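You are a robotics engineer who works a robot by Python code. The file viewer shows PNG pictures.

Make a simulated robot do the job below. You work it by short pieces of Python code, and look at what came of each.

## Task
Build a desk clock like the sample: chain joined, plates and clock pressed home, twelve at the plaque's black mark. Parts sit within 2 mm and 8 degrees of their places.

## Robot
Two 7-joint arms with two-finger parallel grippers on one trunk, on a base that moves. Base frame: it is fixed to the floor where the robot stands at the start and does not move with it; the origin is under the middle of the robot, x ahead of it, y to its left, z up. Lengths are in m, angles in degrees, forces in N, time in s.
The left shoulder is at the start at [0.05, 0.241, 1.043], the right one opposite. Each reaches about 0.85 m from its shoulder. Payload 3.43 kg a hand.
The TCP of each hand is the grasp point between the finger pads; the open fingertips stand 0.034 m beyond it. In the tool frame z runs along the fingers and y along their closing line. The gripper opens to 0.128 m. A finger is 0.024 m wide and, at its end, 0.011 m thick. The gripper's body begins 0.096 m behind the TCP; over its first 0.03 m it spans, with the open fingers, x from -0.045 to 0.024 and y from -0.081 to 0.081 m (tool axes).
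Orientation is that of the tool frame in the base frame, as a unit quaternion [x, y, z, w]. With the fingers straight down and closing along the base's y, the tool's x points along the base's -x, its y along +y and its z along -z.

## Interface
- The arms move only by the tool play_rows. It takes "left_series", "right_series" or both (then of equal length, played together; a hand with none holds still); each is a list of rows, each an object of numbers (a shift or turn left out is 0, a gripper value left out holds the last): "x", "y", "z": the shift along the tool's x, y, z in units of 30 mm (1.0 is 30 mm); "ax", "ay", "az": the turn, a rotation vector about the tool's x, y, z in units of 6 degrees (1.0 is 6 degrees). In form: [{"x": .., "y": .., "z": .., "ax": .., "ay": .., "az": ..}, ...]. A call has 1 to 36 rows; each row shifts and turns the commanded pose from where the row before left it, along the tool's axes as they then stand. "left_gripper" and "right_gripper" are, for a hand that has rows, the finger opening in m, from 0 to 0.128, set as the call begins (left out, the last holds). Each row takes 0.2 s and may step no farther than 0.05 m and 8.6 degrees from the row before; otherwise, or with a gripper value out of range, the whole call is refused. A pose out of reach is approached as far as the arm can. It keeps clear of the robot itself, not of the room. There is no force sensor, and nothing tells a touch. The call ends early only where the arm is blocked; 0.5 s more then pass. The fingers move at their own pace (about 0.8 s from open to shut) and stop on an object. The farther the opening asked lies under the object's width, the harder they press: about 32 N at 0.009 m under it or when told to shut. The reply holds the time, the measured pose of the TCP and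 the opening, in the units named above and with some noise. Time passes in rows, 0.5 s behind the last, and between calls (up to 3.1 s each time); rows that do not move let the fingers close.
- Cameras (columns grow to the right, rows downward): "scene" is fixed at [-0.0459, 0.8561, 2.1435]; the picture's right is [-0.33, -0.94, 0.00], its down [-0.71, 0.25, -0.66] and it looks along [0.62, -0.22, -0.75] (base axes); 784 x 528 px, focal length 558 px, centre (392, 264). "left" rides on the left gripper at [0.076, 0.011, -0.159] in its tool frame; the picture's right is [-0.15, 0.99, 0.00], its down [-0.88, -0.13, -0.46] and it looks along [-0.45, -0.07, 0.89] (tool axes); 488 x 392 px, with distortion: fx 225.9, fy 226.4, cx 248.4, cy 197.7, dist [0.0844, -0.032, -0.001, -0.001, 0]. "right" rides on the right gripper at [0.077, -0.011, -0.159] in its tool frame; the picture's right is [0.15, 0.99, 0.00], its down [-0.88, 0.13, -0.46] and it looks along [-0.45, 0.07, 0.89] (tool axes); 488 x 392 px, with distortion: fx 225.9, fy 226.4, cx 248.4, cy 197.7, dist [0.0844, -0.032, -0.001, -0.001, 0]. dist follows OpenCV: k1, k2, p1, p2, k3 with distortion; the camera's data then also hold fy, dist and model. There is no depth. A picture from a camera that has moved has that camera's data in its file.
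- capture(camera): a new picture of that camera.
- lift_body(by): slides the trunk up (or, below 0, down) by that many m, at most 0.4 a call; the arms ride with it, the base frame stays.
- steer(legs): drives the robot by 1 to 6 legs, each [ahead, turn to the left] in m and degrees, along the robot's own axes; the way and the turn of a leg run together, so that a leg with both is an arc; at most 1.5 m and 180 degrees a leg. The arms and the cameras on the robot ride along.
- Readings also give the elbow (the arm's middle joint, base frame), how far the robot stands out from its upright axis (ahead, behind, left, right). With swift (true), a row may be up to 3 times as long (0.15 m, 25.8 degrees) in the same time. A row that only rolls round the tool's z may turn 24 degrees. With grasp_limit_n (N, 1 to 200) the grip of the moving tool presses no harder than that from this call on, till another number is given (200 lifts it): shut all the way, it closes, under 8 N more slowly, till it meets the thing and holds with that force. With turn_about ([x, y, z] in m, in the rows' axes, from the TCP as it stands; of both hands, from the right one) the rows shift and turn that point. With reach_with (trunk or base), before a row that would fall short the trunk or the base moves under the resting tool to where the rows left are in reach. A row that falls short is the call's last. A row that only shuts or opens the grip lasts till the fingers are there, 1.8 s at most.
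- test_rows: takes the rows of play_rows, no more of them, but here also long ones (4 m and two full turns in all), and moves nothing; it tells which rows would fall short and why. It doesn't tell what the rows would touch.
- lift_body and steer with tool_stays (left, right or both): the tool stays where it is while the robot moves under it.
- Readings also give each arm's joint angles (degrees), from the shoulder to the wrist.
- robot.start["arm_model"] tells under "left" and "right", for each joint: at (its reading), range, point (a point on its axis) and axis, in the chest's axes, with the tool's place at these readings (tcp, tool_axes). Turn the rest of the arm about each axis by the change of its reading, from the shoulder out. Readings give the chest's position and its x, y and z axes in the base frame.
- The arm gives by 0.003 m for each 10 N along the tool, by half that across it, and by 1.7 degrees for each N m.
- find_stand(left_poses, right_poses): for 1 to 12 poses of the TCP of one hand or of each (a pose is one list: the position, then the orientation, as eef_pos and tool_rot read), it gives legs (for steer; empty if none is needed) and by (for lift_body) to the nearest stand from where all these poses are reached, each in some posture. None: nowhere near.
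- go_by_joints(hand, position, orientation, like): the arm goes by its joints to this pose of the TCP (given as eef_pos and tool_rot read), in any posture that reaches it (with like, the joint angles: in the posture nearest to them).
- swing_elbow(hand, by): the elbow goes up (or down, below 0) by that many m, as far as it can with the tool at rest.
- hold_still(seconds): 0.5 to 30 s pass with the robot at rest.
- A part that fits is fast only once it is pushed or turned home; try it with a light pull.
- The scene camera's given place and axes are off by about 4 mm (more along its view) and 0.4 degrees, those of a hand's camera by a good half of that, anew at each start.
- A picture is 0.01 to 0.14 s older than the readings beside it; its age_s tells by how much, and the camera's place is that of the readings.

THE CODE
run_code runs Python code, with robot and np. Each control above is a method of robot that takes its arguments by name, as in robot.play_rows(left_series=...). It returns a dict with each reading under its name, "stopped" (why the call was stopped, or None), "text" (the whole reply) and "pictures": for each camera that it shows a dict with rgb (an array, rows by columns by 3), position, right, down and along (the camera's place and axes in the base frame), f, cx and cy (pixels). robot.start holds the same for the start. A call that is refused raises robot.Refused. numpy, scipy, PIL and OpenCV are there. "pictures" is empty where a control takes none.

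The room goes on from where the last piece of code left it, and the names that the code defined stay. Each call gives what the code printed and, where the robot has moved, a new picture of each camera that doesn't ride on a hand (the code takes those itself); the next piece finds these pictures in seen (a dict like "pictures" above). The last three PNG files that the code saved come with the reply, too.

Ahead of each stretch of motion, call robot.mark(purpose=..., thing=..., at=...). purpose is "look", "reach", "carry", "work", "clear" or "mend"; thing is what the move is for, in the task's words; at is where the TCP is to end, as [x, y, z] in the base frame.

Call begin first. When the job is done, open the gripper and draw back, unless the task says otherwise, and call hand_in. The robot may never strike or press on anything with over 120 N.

Request:
begin()

```text
The code runs in /workdir/runs/start0.
t: 0.0
left_eef_pos: [0.41, 0.4461, 1.1443]
left_tool_rot: [-0.001, 1.0, 0.0, 0.0]
left_grip_width: 0.1278
left_joint angles: [-17.3, 136.2, 31.6, 65.8, 129.4, -111.5, 3.8]
left_elbow: [0.1381, 0.4472, 1.2584]
right_eef_pos: [0.3716, 0.0331, 1.2003]
right_tool_rot: [0.0, 1.0, 0.0, 0.0]
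right_grip_width: 0.1281
right_joint angles: [146.2, -6.3, -102.3, 45.9, 144.6, -115.2, 58.7]
right_elbow: [0.2215, -0.1872, 1.2941]
trunk travel left (down, up): [-0.214, 0.187]
robot x, y, heading: [-0.0015, 0.0004, -0.1]
stands out: [0.455, 0.28, 0.527, 0.297]
chest position: [0.0001, -0.0003, 1.0432]
chest axes: [[1.0, 0.0, 0.0], [0.0, 1.0, 0.0], [0.0, 0.0, 1.0]]
at 0 s; pictures: scene
```

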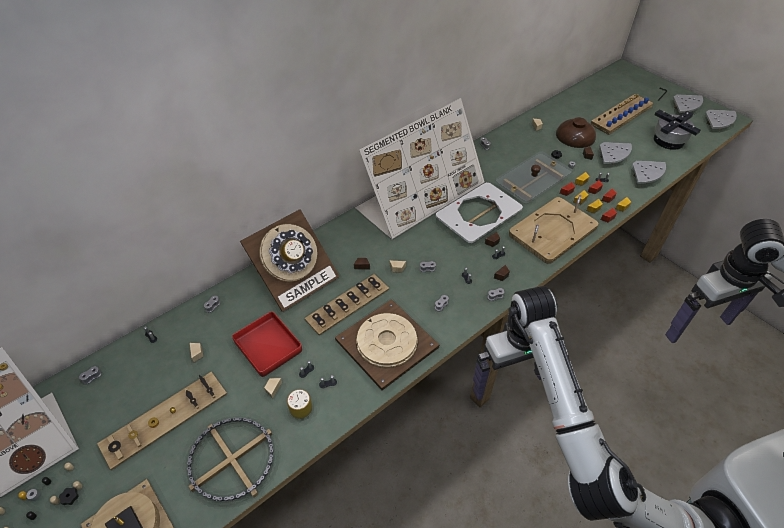

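```python
import numpy as np, cv2
from PIL import Image
print(robot.start.keys())
for k,v in robot.start.items():
    if k not in('pictures',): print(k, v if len(str(v))<3500 else str(v)[:3500])
p=robot.start['pictures']['scene']
print({k:v for k,v in p.items() if k!='rgb'})
im=Image.fromarray(p['rgb'])
im.crop((170,180,520,450)).resize((1400,1080),Image.LANCZOS).save('a.png')
im.crop((0,280,330,528)).resize((1320,992),Image.LANCZOS).save('b.png')
im.crop((340,70,784,330)).resize((1554,910),Image.LANCZOS).save('c.png')
```

```text
dict_keys(['stopped', 'text', 't', 'left_eef_pos', 'left_tool_rot', 'left_grip_width', 'left_joint angles', 'left_elbow', 'right_eef_pos', 'right_tool_rot', 'right_grip_width', 'right_joint angles', 'right_elbow', 'trunk travel left (down, up)', 'robot x, y, heading', 'stands out', 'chest position', 'chest axes', 'pictures', 'arm_model'])
stopped None
text t: 0.0
left_eef_pos: [0.41, 0.4461, 1.1443]
left_tool_rot: [-0.001, 1.0, 0.0, 0.0]
left_grip_width: 0.1278
left_joint angles: [-17.3, 136.2, 31.6, 65.8, 129.4, -111.5, 3.8]
left_elbow: [0.1381, 0.4472, 1.2584]
right_eef_pos: [0.3716, 0.0331, 1.2003]
right_tool_rot: [0.0, 1.0, 0.0, 0.0]
right_grip_width: 0.1281
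right_joint angles: [146.2, -6.3, -102.3, 45.9, 144.6, -115.2, 58.7]
right_elbow: [0.2215, -0.1872, 1.2941]
trunk travel left (down, up): [-0.214, 0.187]
robot x, y, heading: [-0.0015, 0.0004, -0.1]
stands out: [0.455, 0.28, 0.527, 0.297]
chest position: [0.0001, -0.0003, 1.0432]
chest axes: [[1.0, 0.0, 0.0], [0.0, 1.0, 0.0], [0.0, 0.0, 1.0]]
t 0.0
left_eef_pos [0.41, 0.4461, 1.1443]
left_tool_rot [-0.001, 1.0, 0.0, 0.0]
left_grip_width 0.1278
left_joint angles [-17.3, 136.2, 31.6, 65.8, 129.4, -111.5, 3.8]
left_elbow [0.1381, 0.4472, 1.2584]
right_eef_pos [0.3716, 0.0331, 1.2003]
right_tool_rot [0.0, 1.0, 0.0, 0.0]
right_grip_width 0.1281
right_joint angles [146.2, -6.3, -102.3, 45.9, 144.6, -115.2, 58.7]
right_elbow [0.2215, -0.1872, 1.2941]
trunk travel left (down, up) [-0.214, 0.187]
robot x, y, heading [-0.0015, 0.0004, -0.1]
stands out [0.455, 0.28, 0.527, 0.297]
chest position [0.0001, -0.0003, 1.0432]
chest axes [[1.0, 0.0, 0.0], [0.0, 1.0, 0.0], [0.0, 0.0, 1.0]]
arm_model {'left': {'at': [-17.32, 136.18, 31.61, 65.79, 129.38, -111.52, 3.81], 'range': [[-66.0, 170.0], [-23.0, 147.0], [-147.0, 147.0], [2.0, 144.0], [-164.0, 164.0], [-115.0, 115.0], [-172.0, 172.0]], 'point': [[0.05, 0.1768, 0.0], [0.05, 0.2412, 0.0], [0.07, 0.3055, 0.0641], [0.135, 0.4482, 0.2154], [0.2205, 0.4581, 0.2624], [0.4098, 0.4457, 0.3373], [0.4098, 0.4457, 0.2823]], 'axis': [[0.0, -1.0, 0.0], [0.9546, 0.0, -0.2978], [-0.2148, -0.6924, -0.6888], [0.3248, 0.6144, -0.719], [-0.9281, 0.0609, -0.3672], [-0.0656, -0.9978, 0.0001], [-0.0005, 0.0001, 1.0]], 'slides': [False, False, False, False, False, False, False], 'tcp': [0.4099, 0.4457, 0.1013], 'tool_axes': [[-1.0, -0.0009, -0.0005], [-0.0009, 1.0, -0.0001], [0.0005, -0.0001, -1.0]]}, 'right': {'at': [146.15, -6.32, -102.32, 45.85, 144.56,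 -115.17, 58.73], 'range': [[-66.0, 170.0], [-23.0, 147.0], [-147.0, 147.0], [2.0, 144.0], [-164.0, 164.0], [-115.0, 115.0], [-172.0, 172.0]], 'point': [[0.05, -0.1767, 0.0], [0.05, -0.2411, 0.0], [0.1015, -0.2309, 0.0768], [0.224, -0.1876, 0.2517], [0.2754, -0.1253, 0.3073], [0.3712, 0.0325, 0.3942], [0.3712, 0.0325, 0.3392]], 'axis': [[0.0, -1.0, 0.0], [0.8305, 0.0, -0.557], [0.5536, 0.1101, 0.8255], [-0.8245, 0.212, 0.5246], [0.4697, 0.7734, 0.4256], [0.8547, -0.5191, 0.0001], [0.0003, 0.0003, -1.0]], 'slides': [False, False, False, False, False, False, False], 'tcp': [0.3713, 0.0326, 0.1582], 'tool_axes': [[-1.0, 0.0001, -0.0003], [0.0001, 1.0, 0.0003], [0.0003, 0.0003, -1.0]]}}
{'position': array([-0.0459,  0.8561,  2.1435]), 'right': array([-0.3285, -0.9445,  0.    ]), 'down': array([-0.7094,  0.2468, -0.6602]), 'along': array([ 0.6236, -0.2169, -0.7511]), 'f': 557.5, 'cx': 392.0, 'cy': 264.0, 'age_s': 0.028}
at 0 s; pictures: a.png, b.png, c.png
```

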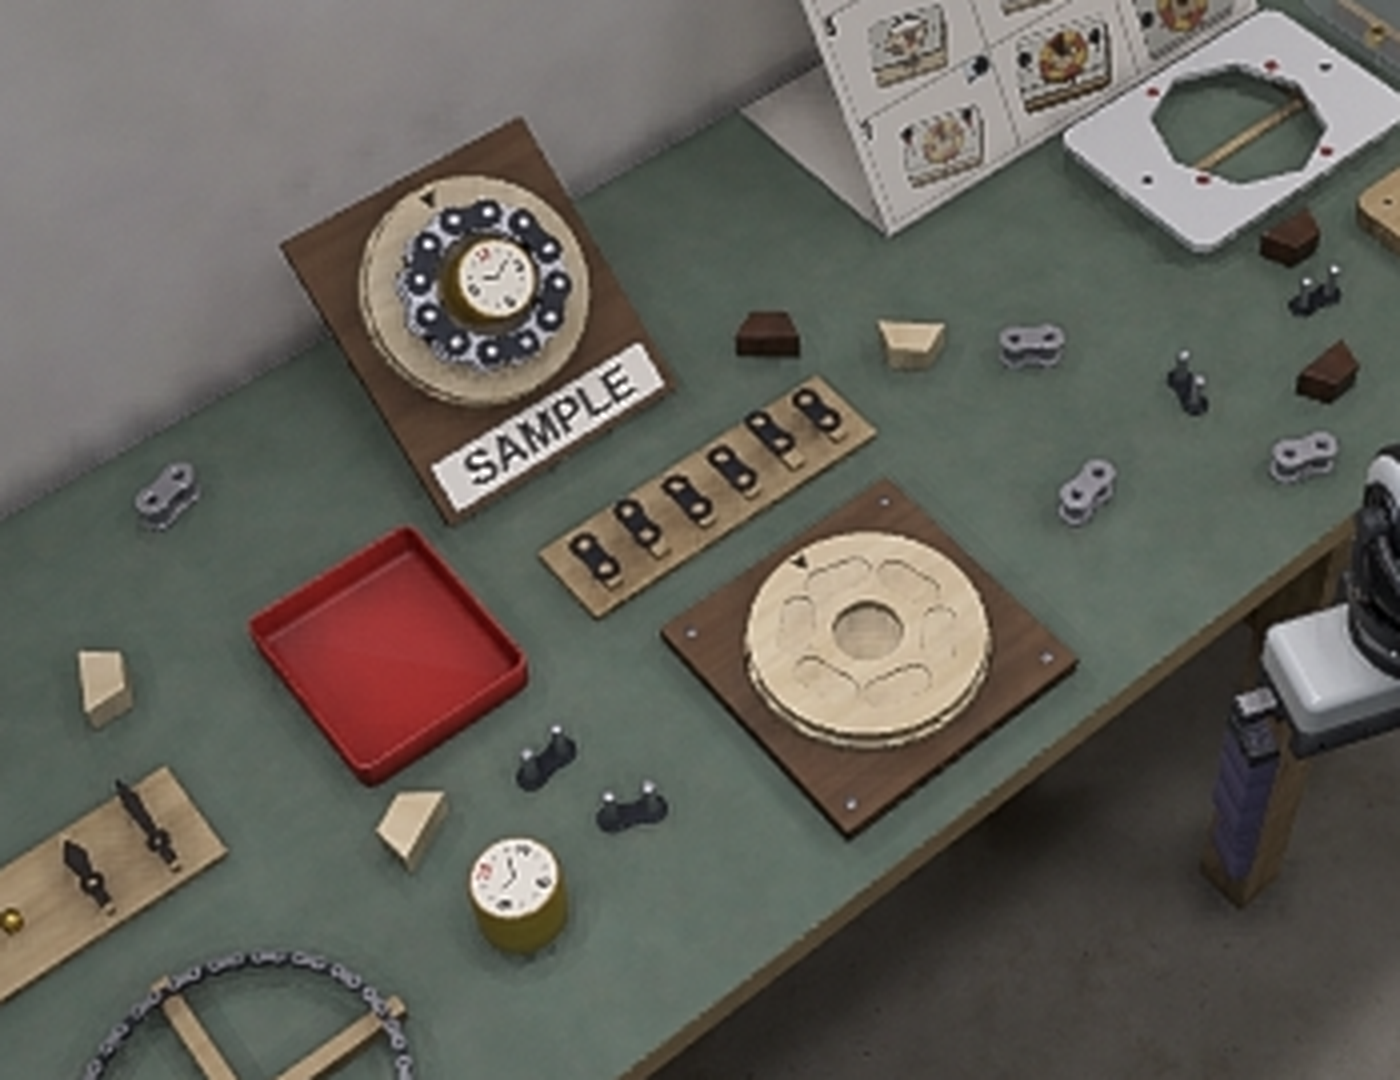

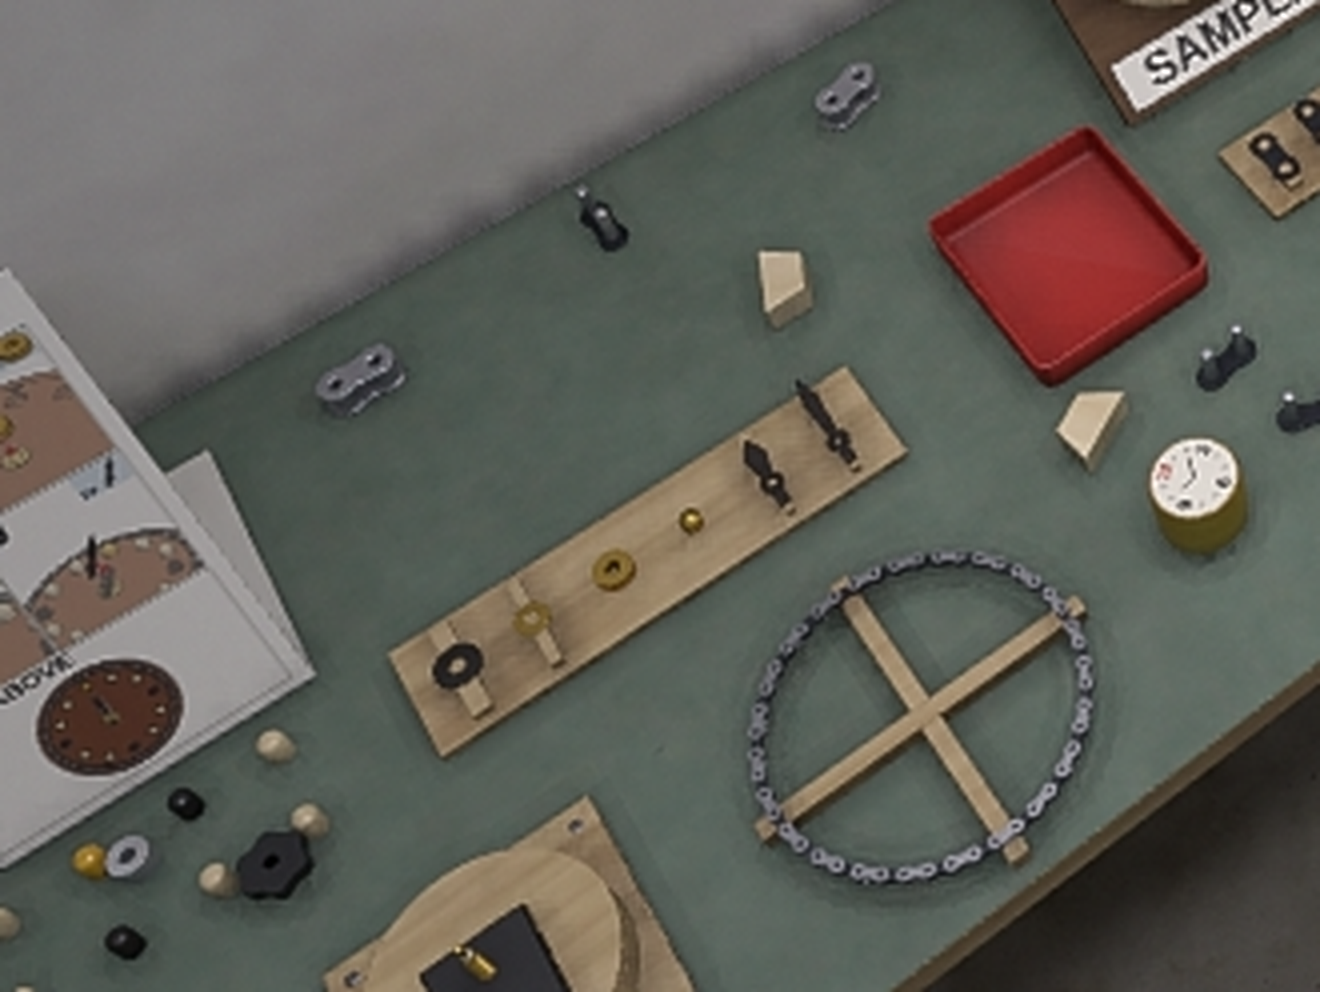

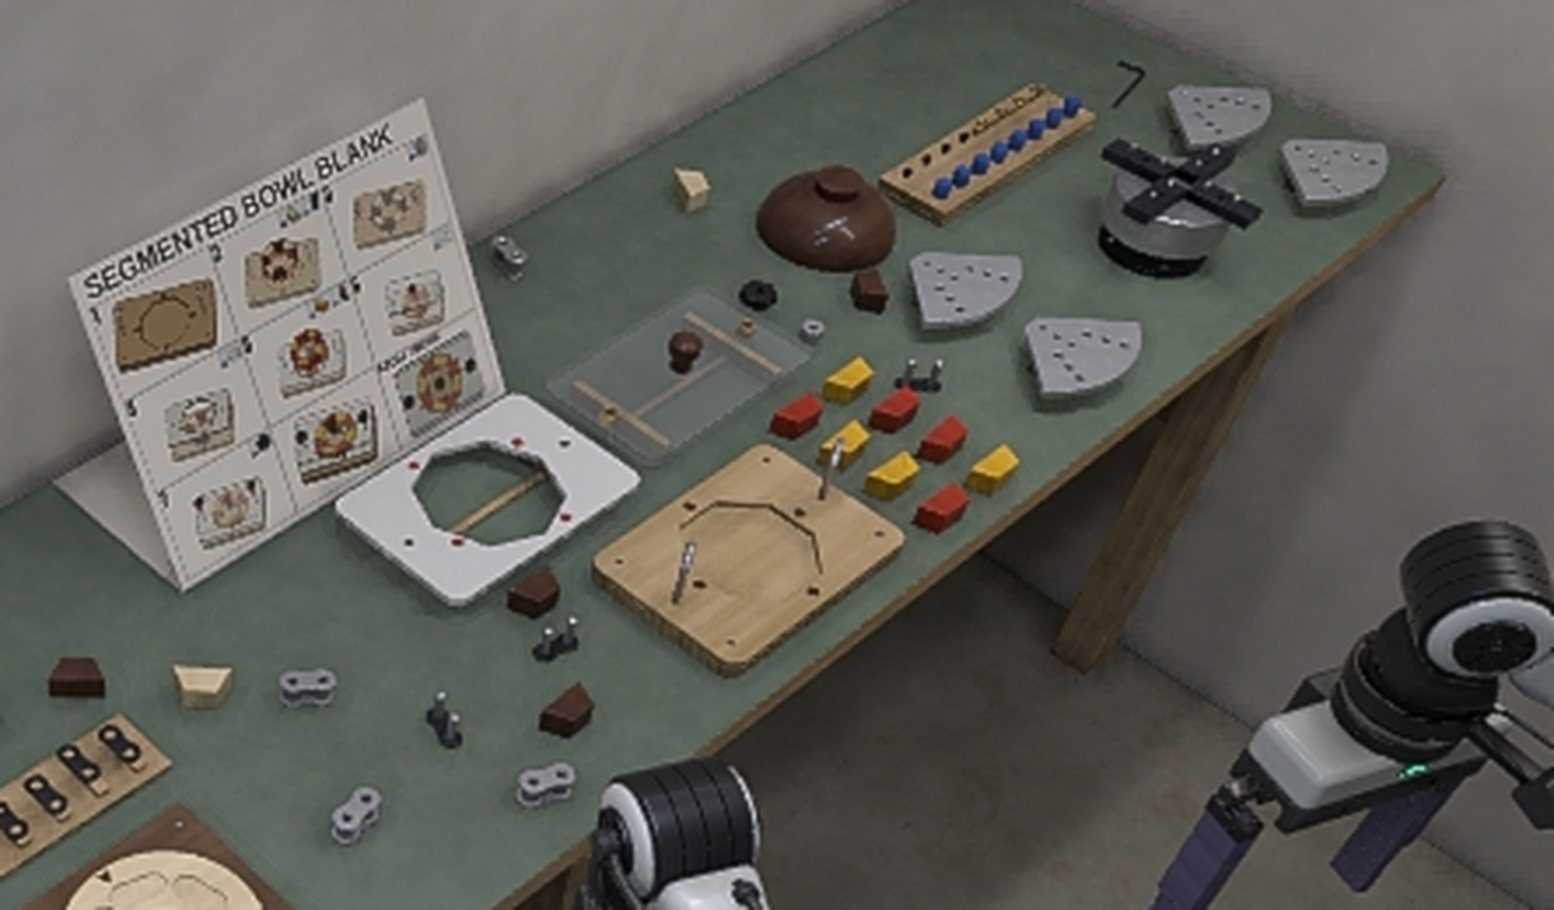

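```python
S0=robot.start['pictures']['scene']
rl=robot.capture(camera='left'); rr=robot.capture(camera='right')
print(rl['text']); print({k:v for k,v in rl['pictures']['left'].items() if k!='rgb'})
L0=rl['pictures']['left']; R0=rr['pictures']['right']
Image.fromarray(L0['rgb']).resize((1464,1176),Image.LANCZOS).save('a.png')
Image.fromarray(R0['rgb']).resize((1464,1176),Image.LANCZOS).save('b.png')
# average several scene pictures
ims=[robot.capture(camera='scene')['pictures']['scene']['rgb'].astype(float) for i in range(6)]
SA=np.mean(ims,0)
Image.fromarray(SA.astype(np.uint8)).crop((230,200,450,420)).resize((1320,1320),Image.LANCZOS).save('c.png')
```

```text
taken
{'position': array([0.3331, 0.4568, 1.3036]), 'right': array([1.452e-01, 9.894e-01, 5.000e-04]), 'down': array([ 0.8799, -0.1294,  0.4572]), 'along': array([ 0.4524, -0.0659, -0.8894]), 'f': 225.9, 'cx': 248.4, 'cy': 197.7, 'fy': 226.4, 'dist': array([ 0.0844, -0.032 , -0.001 , -0.001 ,  0.    ]), 'model': 'radial', 'age_s': 0.047}
at 0 s; pictures: a.png, b.png, c.png
```

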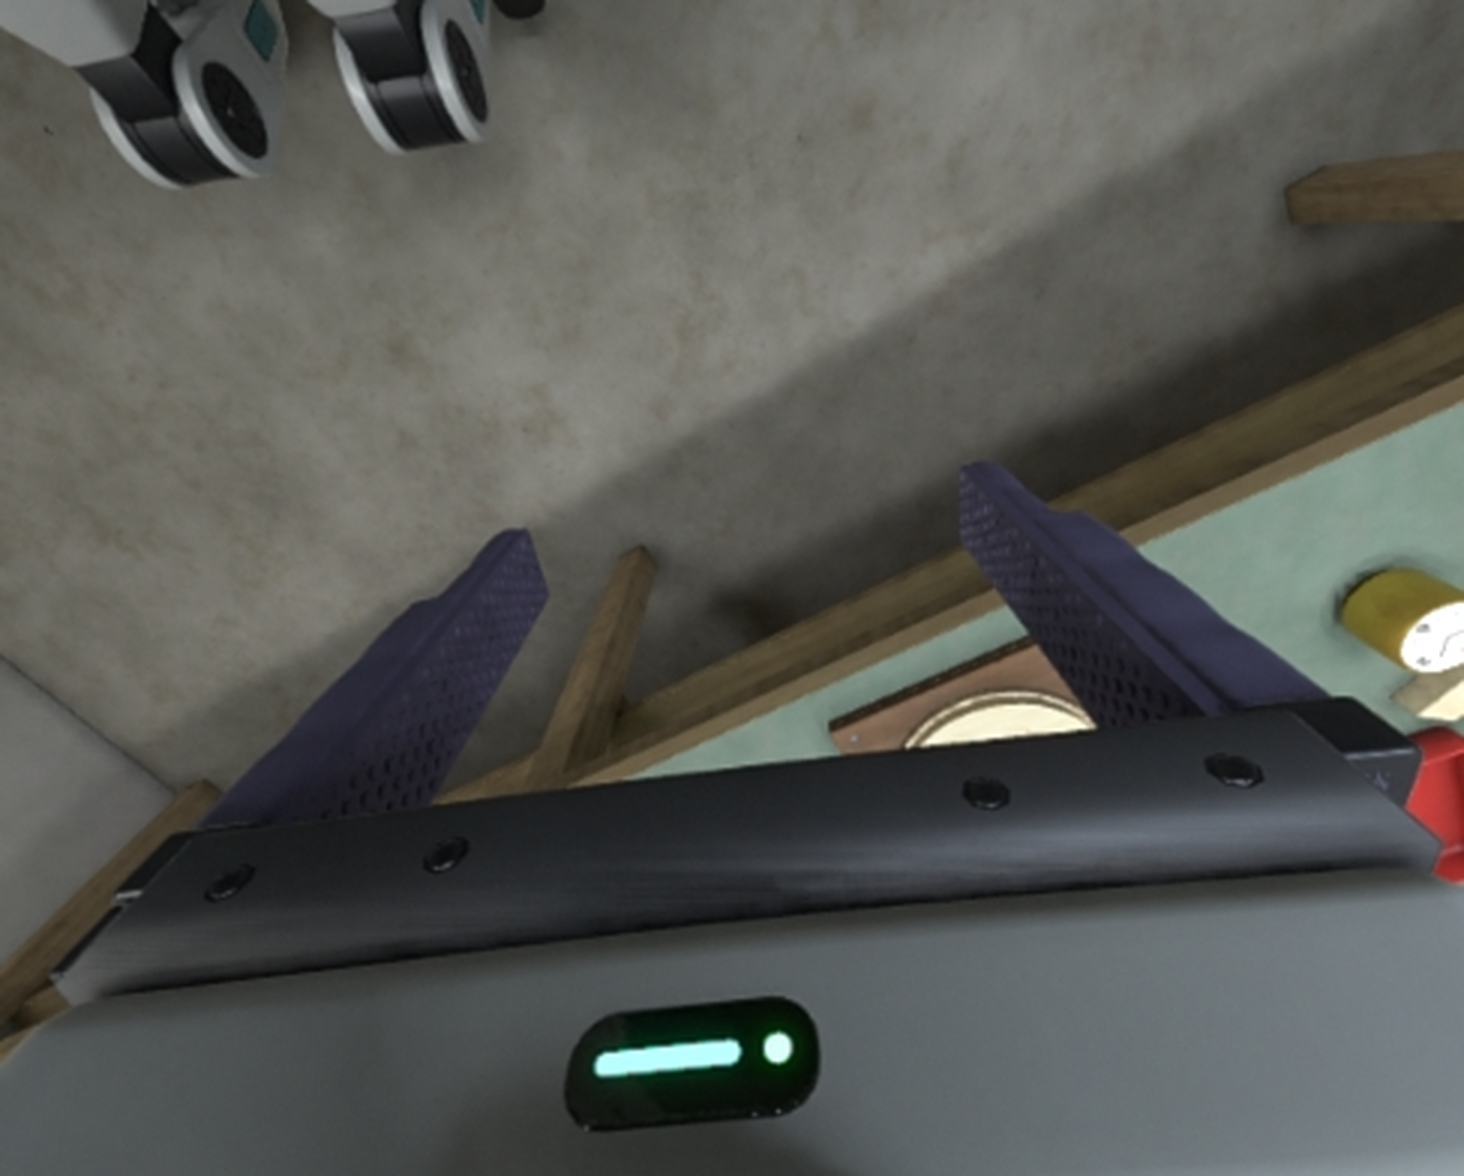

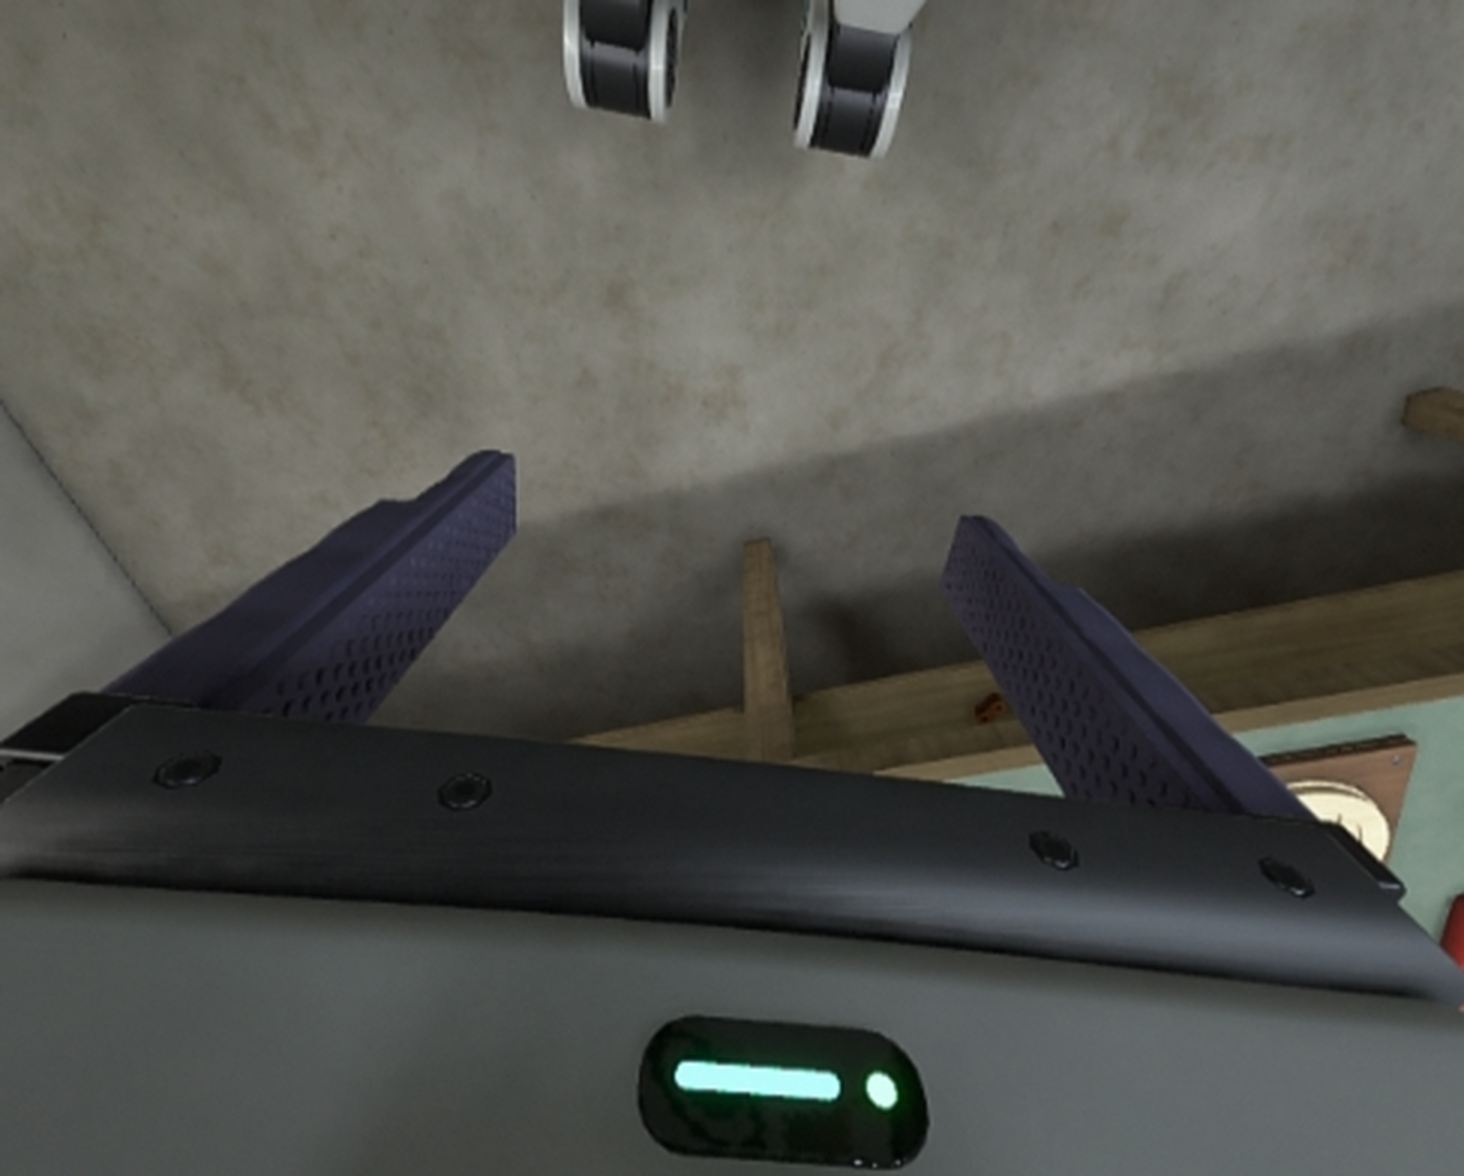

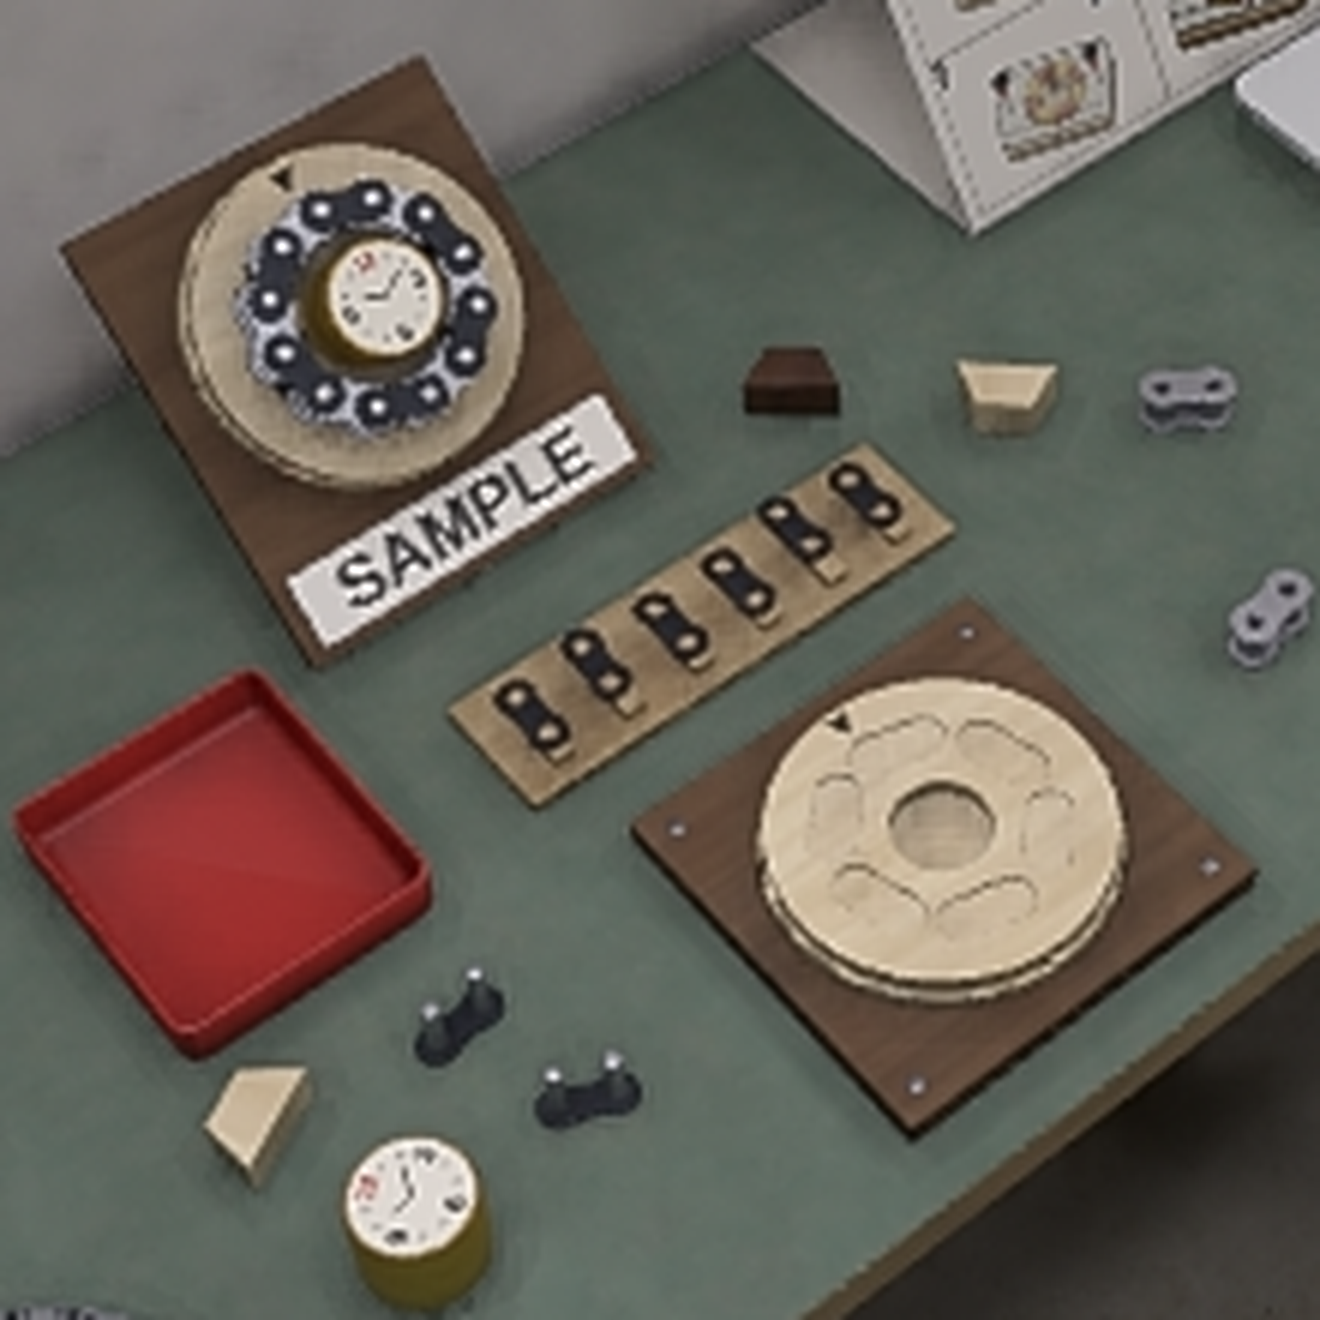

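```python
from scipy.spatial.transform import Rotation as Rot
np.set_printoptions(precision=4,suppress=True,linewidth=160)
def camR(p): return np.array([p['right'],p['down'],p['along']]).T
def ray(p,uv):
    uv=np.array(uv,float).reshape(-1,2)
    K=np.array([[p['f'],0,p['cx']],[0,p.get('fy',p['f']),p['cy']],[0,0,1.]])
    d=p.get('dist',None)
    if d is not None:
        n=cv2.undistortPointsIter(uv.reshape(-1,1,2),K,np.array(d,float),None,None,(cv2.TERM_CRITERIA_COUNT|cv2.TERM_CRITERIA_EPS,50,1e-9)).reshape(-1,2)
    else: n=(uv-[K[0,2],K[1,2]])/[K[0,0],K[1,1]]
    v=np.c_[n,np.ones(len(n))]@camR(p).T
    return v/np.linalg.norm(v,axis=1,keepdims=True)
def proj(p,X):
    X=np.array(X,float).reshape(-1,3)
    c=(X-p['position'])@camR(p)
    x=c[:,0]/c[:,2]; y=c[:,1]/c[:,2]
    d=p.get('dist',None)
    if d is not None:
        r2=x*x+y*y; k=1+d[0]*r2+d[1]*r2*r2+d[4]*r2**3
        x,y=x*k+2*d[2]*x*y+d[3]*(r2+2*x*x), y*k+d[2]*(r2+2*y*y)+2*d[3]*x*y
    return np.c_[x*p['f']+p['cx'],y*p.get('fy',p['f'])+p['cy']]
def onz(p,uv,z):
    v=ray(p,uv); t=(z-p['position'][2])/v[:,2]
    r=p['position']+v*t[:,None]
    return r[0] if len(r)==1 else r
def tri(obs):
    A=np.zeros((3,3));b=np.zeros(3)
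    for p,uv in obs:
        v=ray(p,uv)[0]; M=np.eye(3)-np.outer(v,v); A+=M; b+=M@p['position']
    X=np.linalg.solve(A,b)
    return X,[np.linalg.norm(proj(p,X)[0]-uv) for p,uv in obs]
def c6(u,v): return np.array([230+u/6-.5,200+v/6-.5])
print(tri([(L0,np.array([853,737])/3-.5),(S0,c6(1210,866))]))
print(tri([(R0,np.array([1396,760])/3-.5),(S0,c6(917,1085))]))
print(tri([(L0,np.array([1440,637])/3-.5),(S0,c6(411,1197))]))
print(tri([(L0,np.array([1292,205])/3-.5),(R0,np.array([1408,410])/3-.5)]))
```

```text
(array([0.697 , 0.4876, 0.8736]), [np.float64(2.5996712906676898), np.float64(2.2929970317354016)])
(array([0.6281, 0.6455, 0.8779]), [np.float64(3.794277211803999), np.float64(3.9515595945972115)])
(array([0.6311, 0.8599, 0.9161]), [np.float64(2.925850606720023), np.float64(2.365936170101529)])
(array([ 0.4266,  1.3818, -0.0741]), [np.float64(1.7770507007623486), np.float64(1.5111729002519996)])
at 0 s; pictures: none, as the robot has not moved
```

```python
ZT=0.865
e=onz(S0,[(232,527),(400,393),(600,237),(752,121)],ZT);print('edge',e)
w=onz(S0,[(40,385),(200,299),(623,58)],ZT);print('wall',w)
d=e[-1]-e[0];print(np.degrees(np.arctan2(d[1],d[0])))
P={'p1':(307,371),'p2':(328,383),'p3':(466,277),'p4':(499,254),'p5':(151,336),'p6':(603,179),
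'i1':(211,304),'i2':(90,375),'i3':(428,267),'i4':(441,303),'i5':(496,294),'i6':(486,143),'clock':(300,408),'plaque':(387,343),'rack0':(318,322),'rack5':(374,285),'sample':(290,270)}
for k,v in P.items(): print(k,onz(S0,v,ZT+.004))
def ortho(p,cx,cy,z,w,h,res,ang=0,img=None):
    # picture: up = direction ang (deg, from +x), right = to its right
    a=np.radians(ang); u=np.array([np.cos(a),np.sin(a)]); r=np.array([np.sin(a),-np.cos(a)])
    W=int(w/res);H=int(h/res)
    jj,ii=np.meshgrid(np.arange(W),np.arange(H))
    XY=np.array([cx,cy])+((jj-W/2+.5)*res)[...,None]*r-((ii-H/2+.5)*res)[...,None]*u
    X=np.concatenate([XY,np.full((H,W,1),z)],2).reshape(-1,3)
    uv=proj(p,X).reshape(H,W,2).astype(np.float32)
    return cv2.remap((p['rgb'] if img is None else img).astype(np.float32),uv[...,0],uv[...,1],cv2.INTER_CUBIC).clip(0,255).astype(np.uint8)
Image.fromarray(ortho(S0,0.85,0.35,ZT,2.4,0.9,0.0013,ang=12,img=SA)).save('a.png')
```

```text
edge [[ 0.4152  1.0614  0.865 ]
 [ 0.5973  0.6109  0.865 ]
 [ 0.906  -0.1773  0.865 ]
 [ 1.2583 -1.1     0.865 ]]
wall [[ 0.9219  1.4751  0.865 ]
 [ 1.0707  1.0559  0.865 ]
 [ 1.8438 -0.9072  0.865 ]]
-68.69159442784769
p1 [0.7345 0.819  0.869 ]
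p2 [0.6826 0.7764 0.869 ]
p3 [0.891  0.2966 0.869 ]
p4 [0.9424 0.162  0.869 ]
p5 [0.9812 1.1963 0.869 ]
p6 [ 1.1443 -0.3431  0.869 ]
i1 [1.0385 1.0276 0.869 ]
i2 [0.9077 1.3527 0.869 ]
i3 [0.965 0.389 0.869]
i4 [0.8255 0.4043 0.869 ]
i5 [0.8033 0.2407 0.869 ]
i6 [ 1.4684 -0.045   0.869 ]
clock [0.638  0.8598 0.869 ]
plaque [0.7478 0.5944 0.869 ]
rack0 [0.8766 0.7537 0.869 ]
rack5 [0.9519 0.5652 0.869 ]
sample [1.0905 0.7864 0.869 ]
at 0 s; pictures: a.png
```

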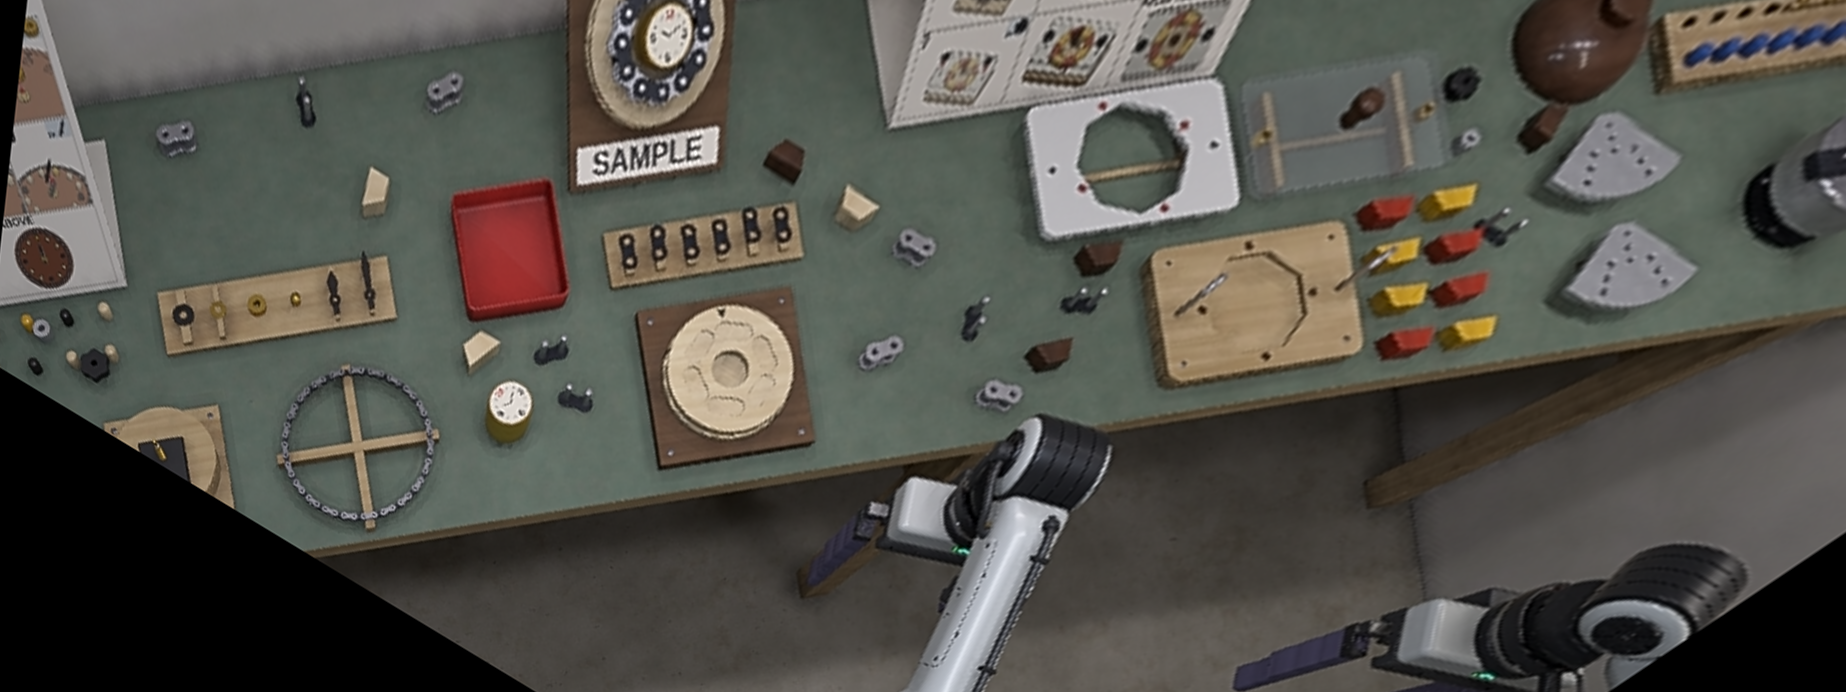

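```python
BA=np.radians(21.3); U=np.array([np.cos(BA),np.sin(BA),0]); V=np.array([-np.sin(BA),np.cos(BA),0]); Z=np.array([0,0,1.])
def uvz(X): X=np.array(X,float); return np.array([X[...,0]*U[0]+X[...,1]*U[1],X[...,0]*V[0]+X[...,1]*V[1],X[...,2]]).T
def xyz(u,v,z): return u*U+v*V+z*Z
for k,v in P.items(): print(k,uvz(onz(S0,v,ZT+.004)))
print('wheelsR',onz(R0,np.array([(615,120),(845,155),(565,90),(905,100)])/3,0.08))
print('wheelsL',onz(L0,np.array([(210,185),(440,150),(520,15),(50,60)])/3,0.08))
print('legs',uvz(onz(R0,np.array([(758,542),(1410,410)])/3,0.0)),uvz(onz(L0,np.array([(640,550),(1292,205),(205,785)])/3,0.0)),uvz(onz(S0,[(482,405),(646,260)],0.)))
print(uvz(e),uvz(w))
Image.fromarray(SA.astype(np.uint8)).crop((440,130,784,528)).resize((1032,1194),Image.LANCZOS).save('a.png')
g=(np.clip((R0['rgb']/255.)**0.6,0,1)*255).astype(np.uint8)
Image.fromarray(g).resize((1464,1176),Image.LANCZOS).save('b.png')
Image.fromarray(SA.astype(np.uint8)).crop((60,270,250,400)).resize((1520,1040),Image.LANCZOS).save('c.png')
```

```text
p1 [0.9819 0.4963 0.869 ]
p2 [0.918  0.4754 0.869 ]
p3 [ 0.9379 -0.0474  0.869 ]
p4 [ 0.9369 -0.1914  0.869 ]
p5 [1.3487 0.7582 0.869 ]
p6 [ 0.9415 -0.7353  0.869 ]
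i1 [1.3408 0.5802 0.869 ]
i2 [1.337  0.9306 0.869 ]
i3 [1.0404 0.0119 0.869 ]
i4 [0.9159 0.0768 0.869 ]
i5 [ 0.8359 -0.0675  0.869 ]
i6 [ 1.3518 -0.5753  0.869 ]
clock [0.9068 0.5693 0.869 ]
plaque [0.9126 0.2821 0.869 ]
rack0 [1.0906 0.3838 0.869 ]
rack5 [1.0922 0.1808 0.869 ]
sample [1.3017 0.3366 0.869 ]
wheelsR [[ 0.1729 -0.1948  0.08  ]
 [ 0.163   0.1617  0.08  ]
 [ 0.1489 -0.27    0.08  ]
 [ 0.0848  0.2362  0.08  ]]
wheelsL [[ 0.1649 -0.3237  0.08  ]
 [ 0.1649  0.0275  0.08  ]
 [ 0.0345  0.1909  0.08  ]
 [-0.0052 -0.4675  0.08  ]]
legs [[ 0.8471 -0.1855  0.    ]
 [ 0.8654  1.079   0.    ]] [[ 0.8625 -0.1672  0.    ]
 [ 0.8867  1.0868  0.    ]
 [ 0.8672 -1.4137 -0.    ]] [[ 0.8587 -0.1852  0.    ]
 [ 0.8729 -1.422   0.    ]]
[[ 0.7724  0.838   0.865 ]
 [ 0.7784  0.3522  0.865 ]
 [ 0.7797 -0.4942  0.865 ]
 [ 0.7727 -1.482   0.865 ]] [[ 1.3948  1.0394  0.865 ]
 [ 1.3811  0.5949  0.865 ]
 [ 1.3884 -1.515   0.865 ]]
at 0 s; pictures: a.png, b.png, c.png
```

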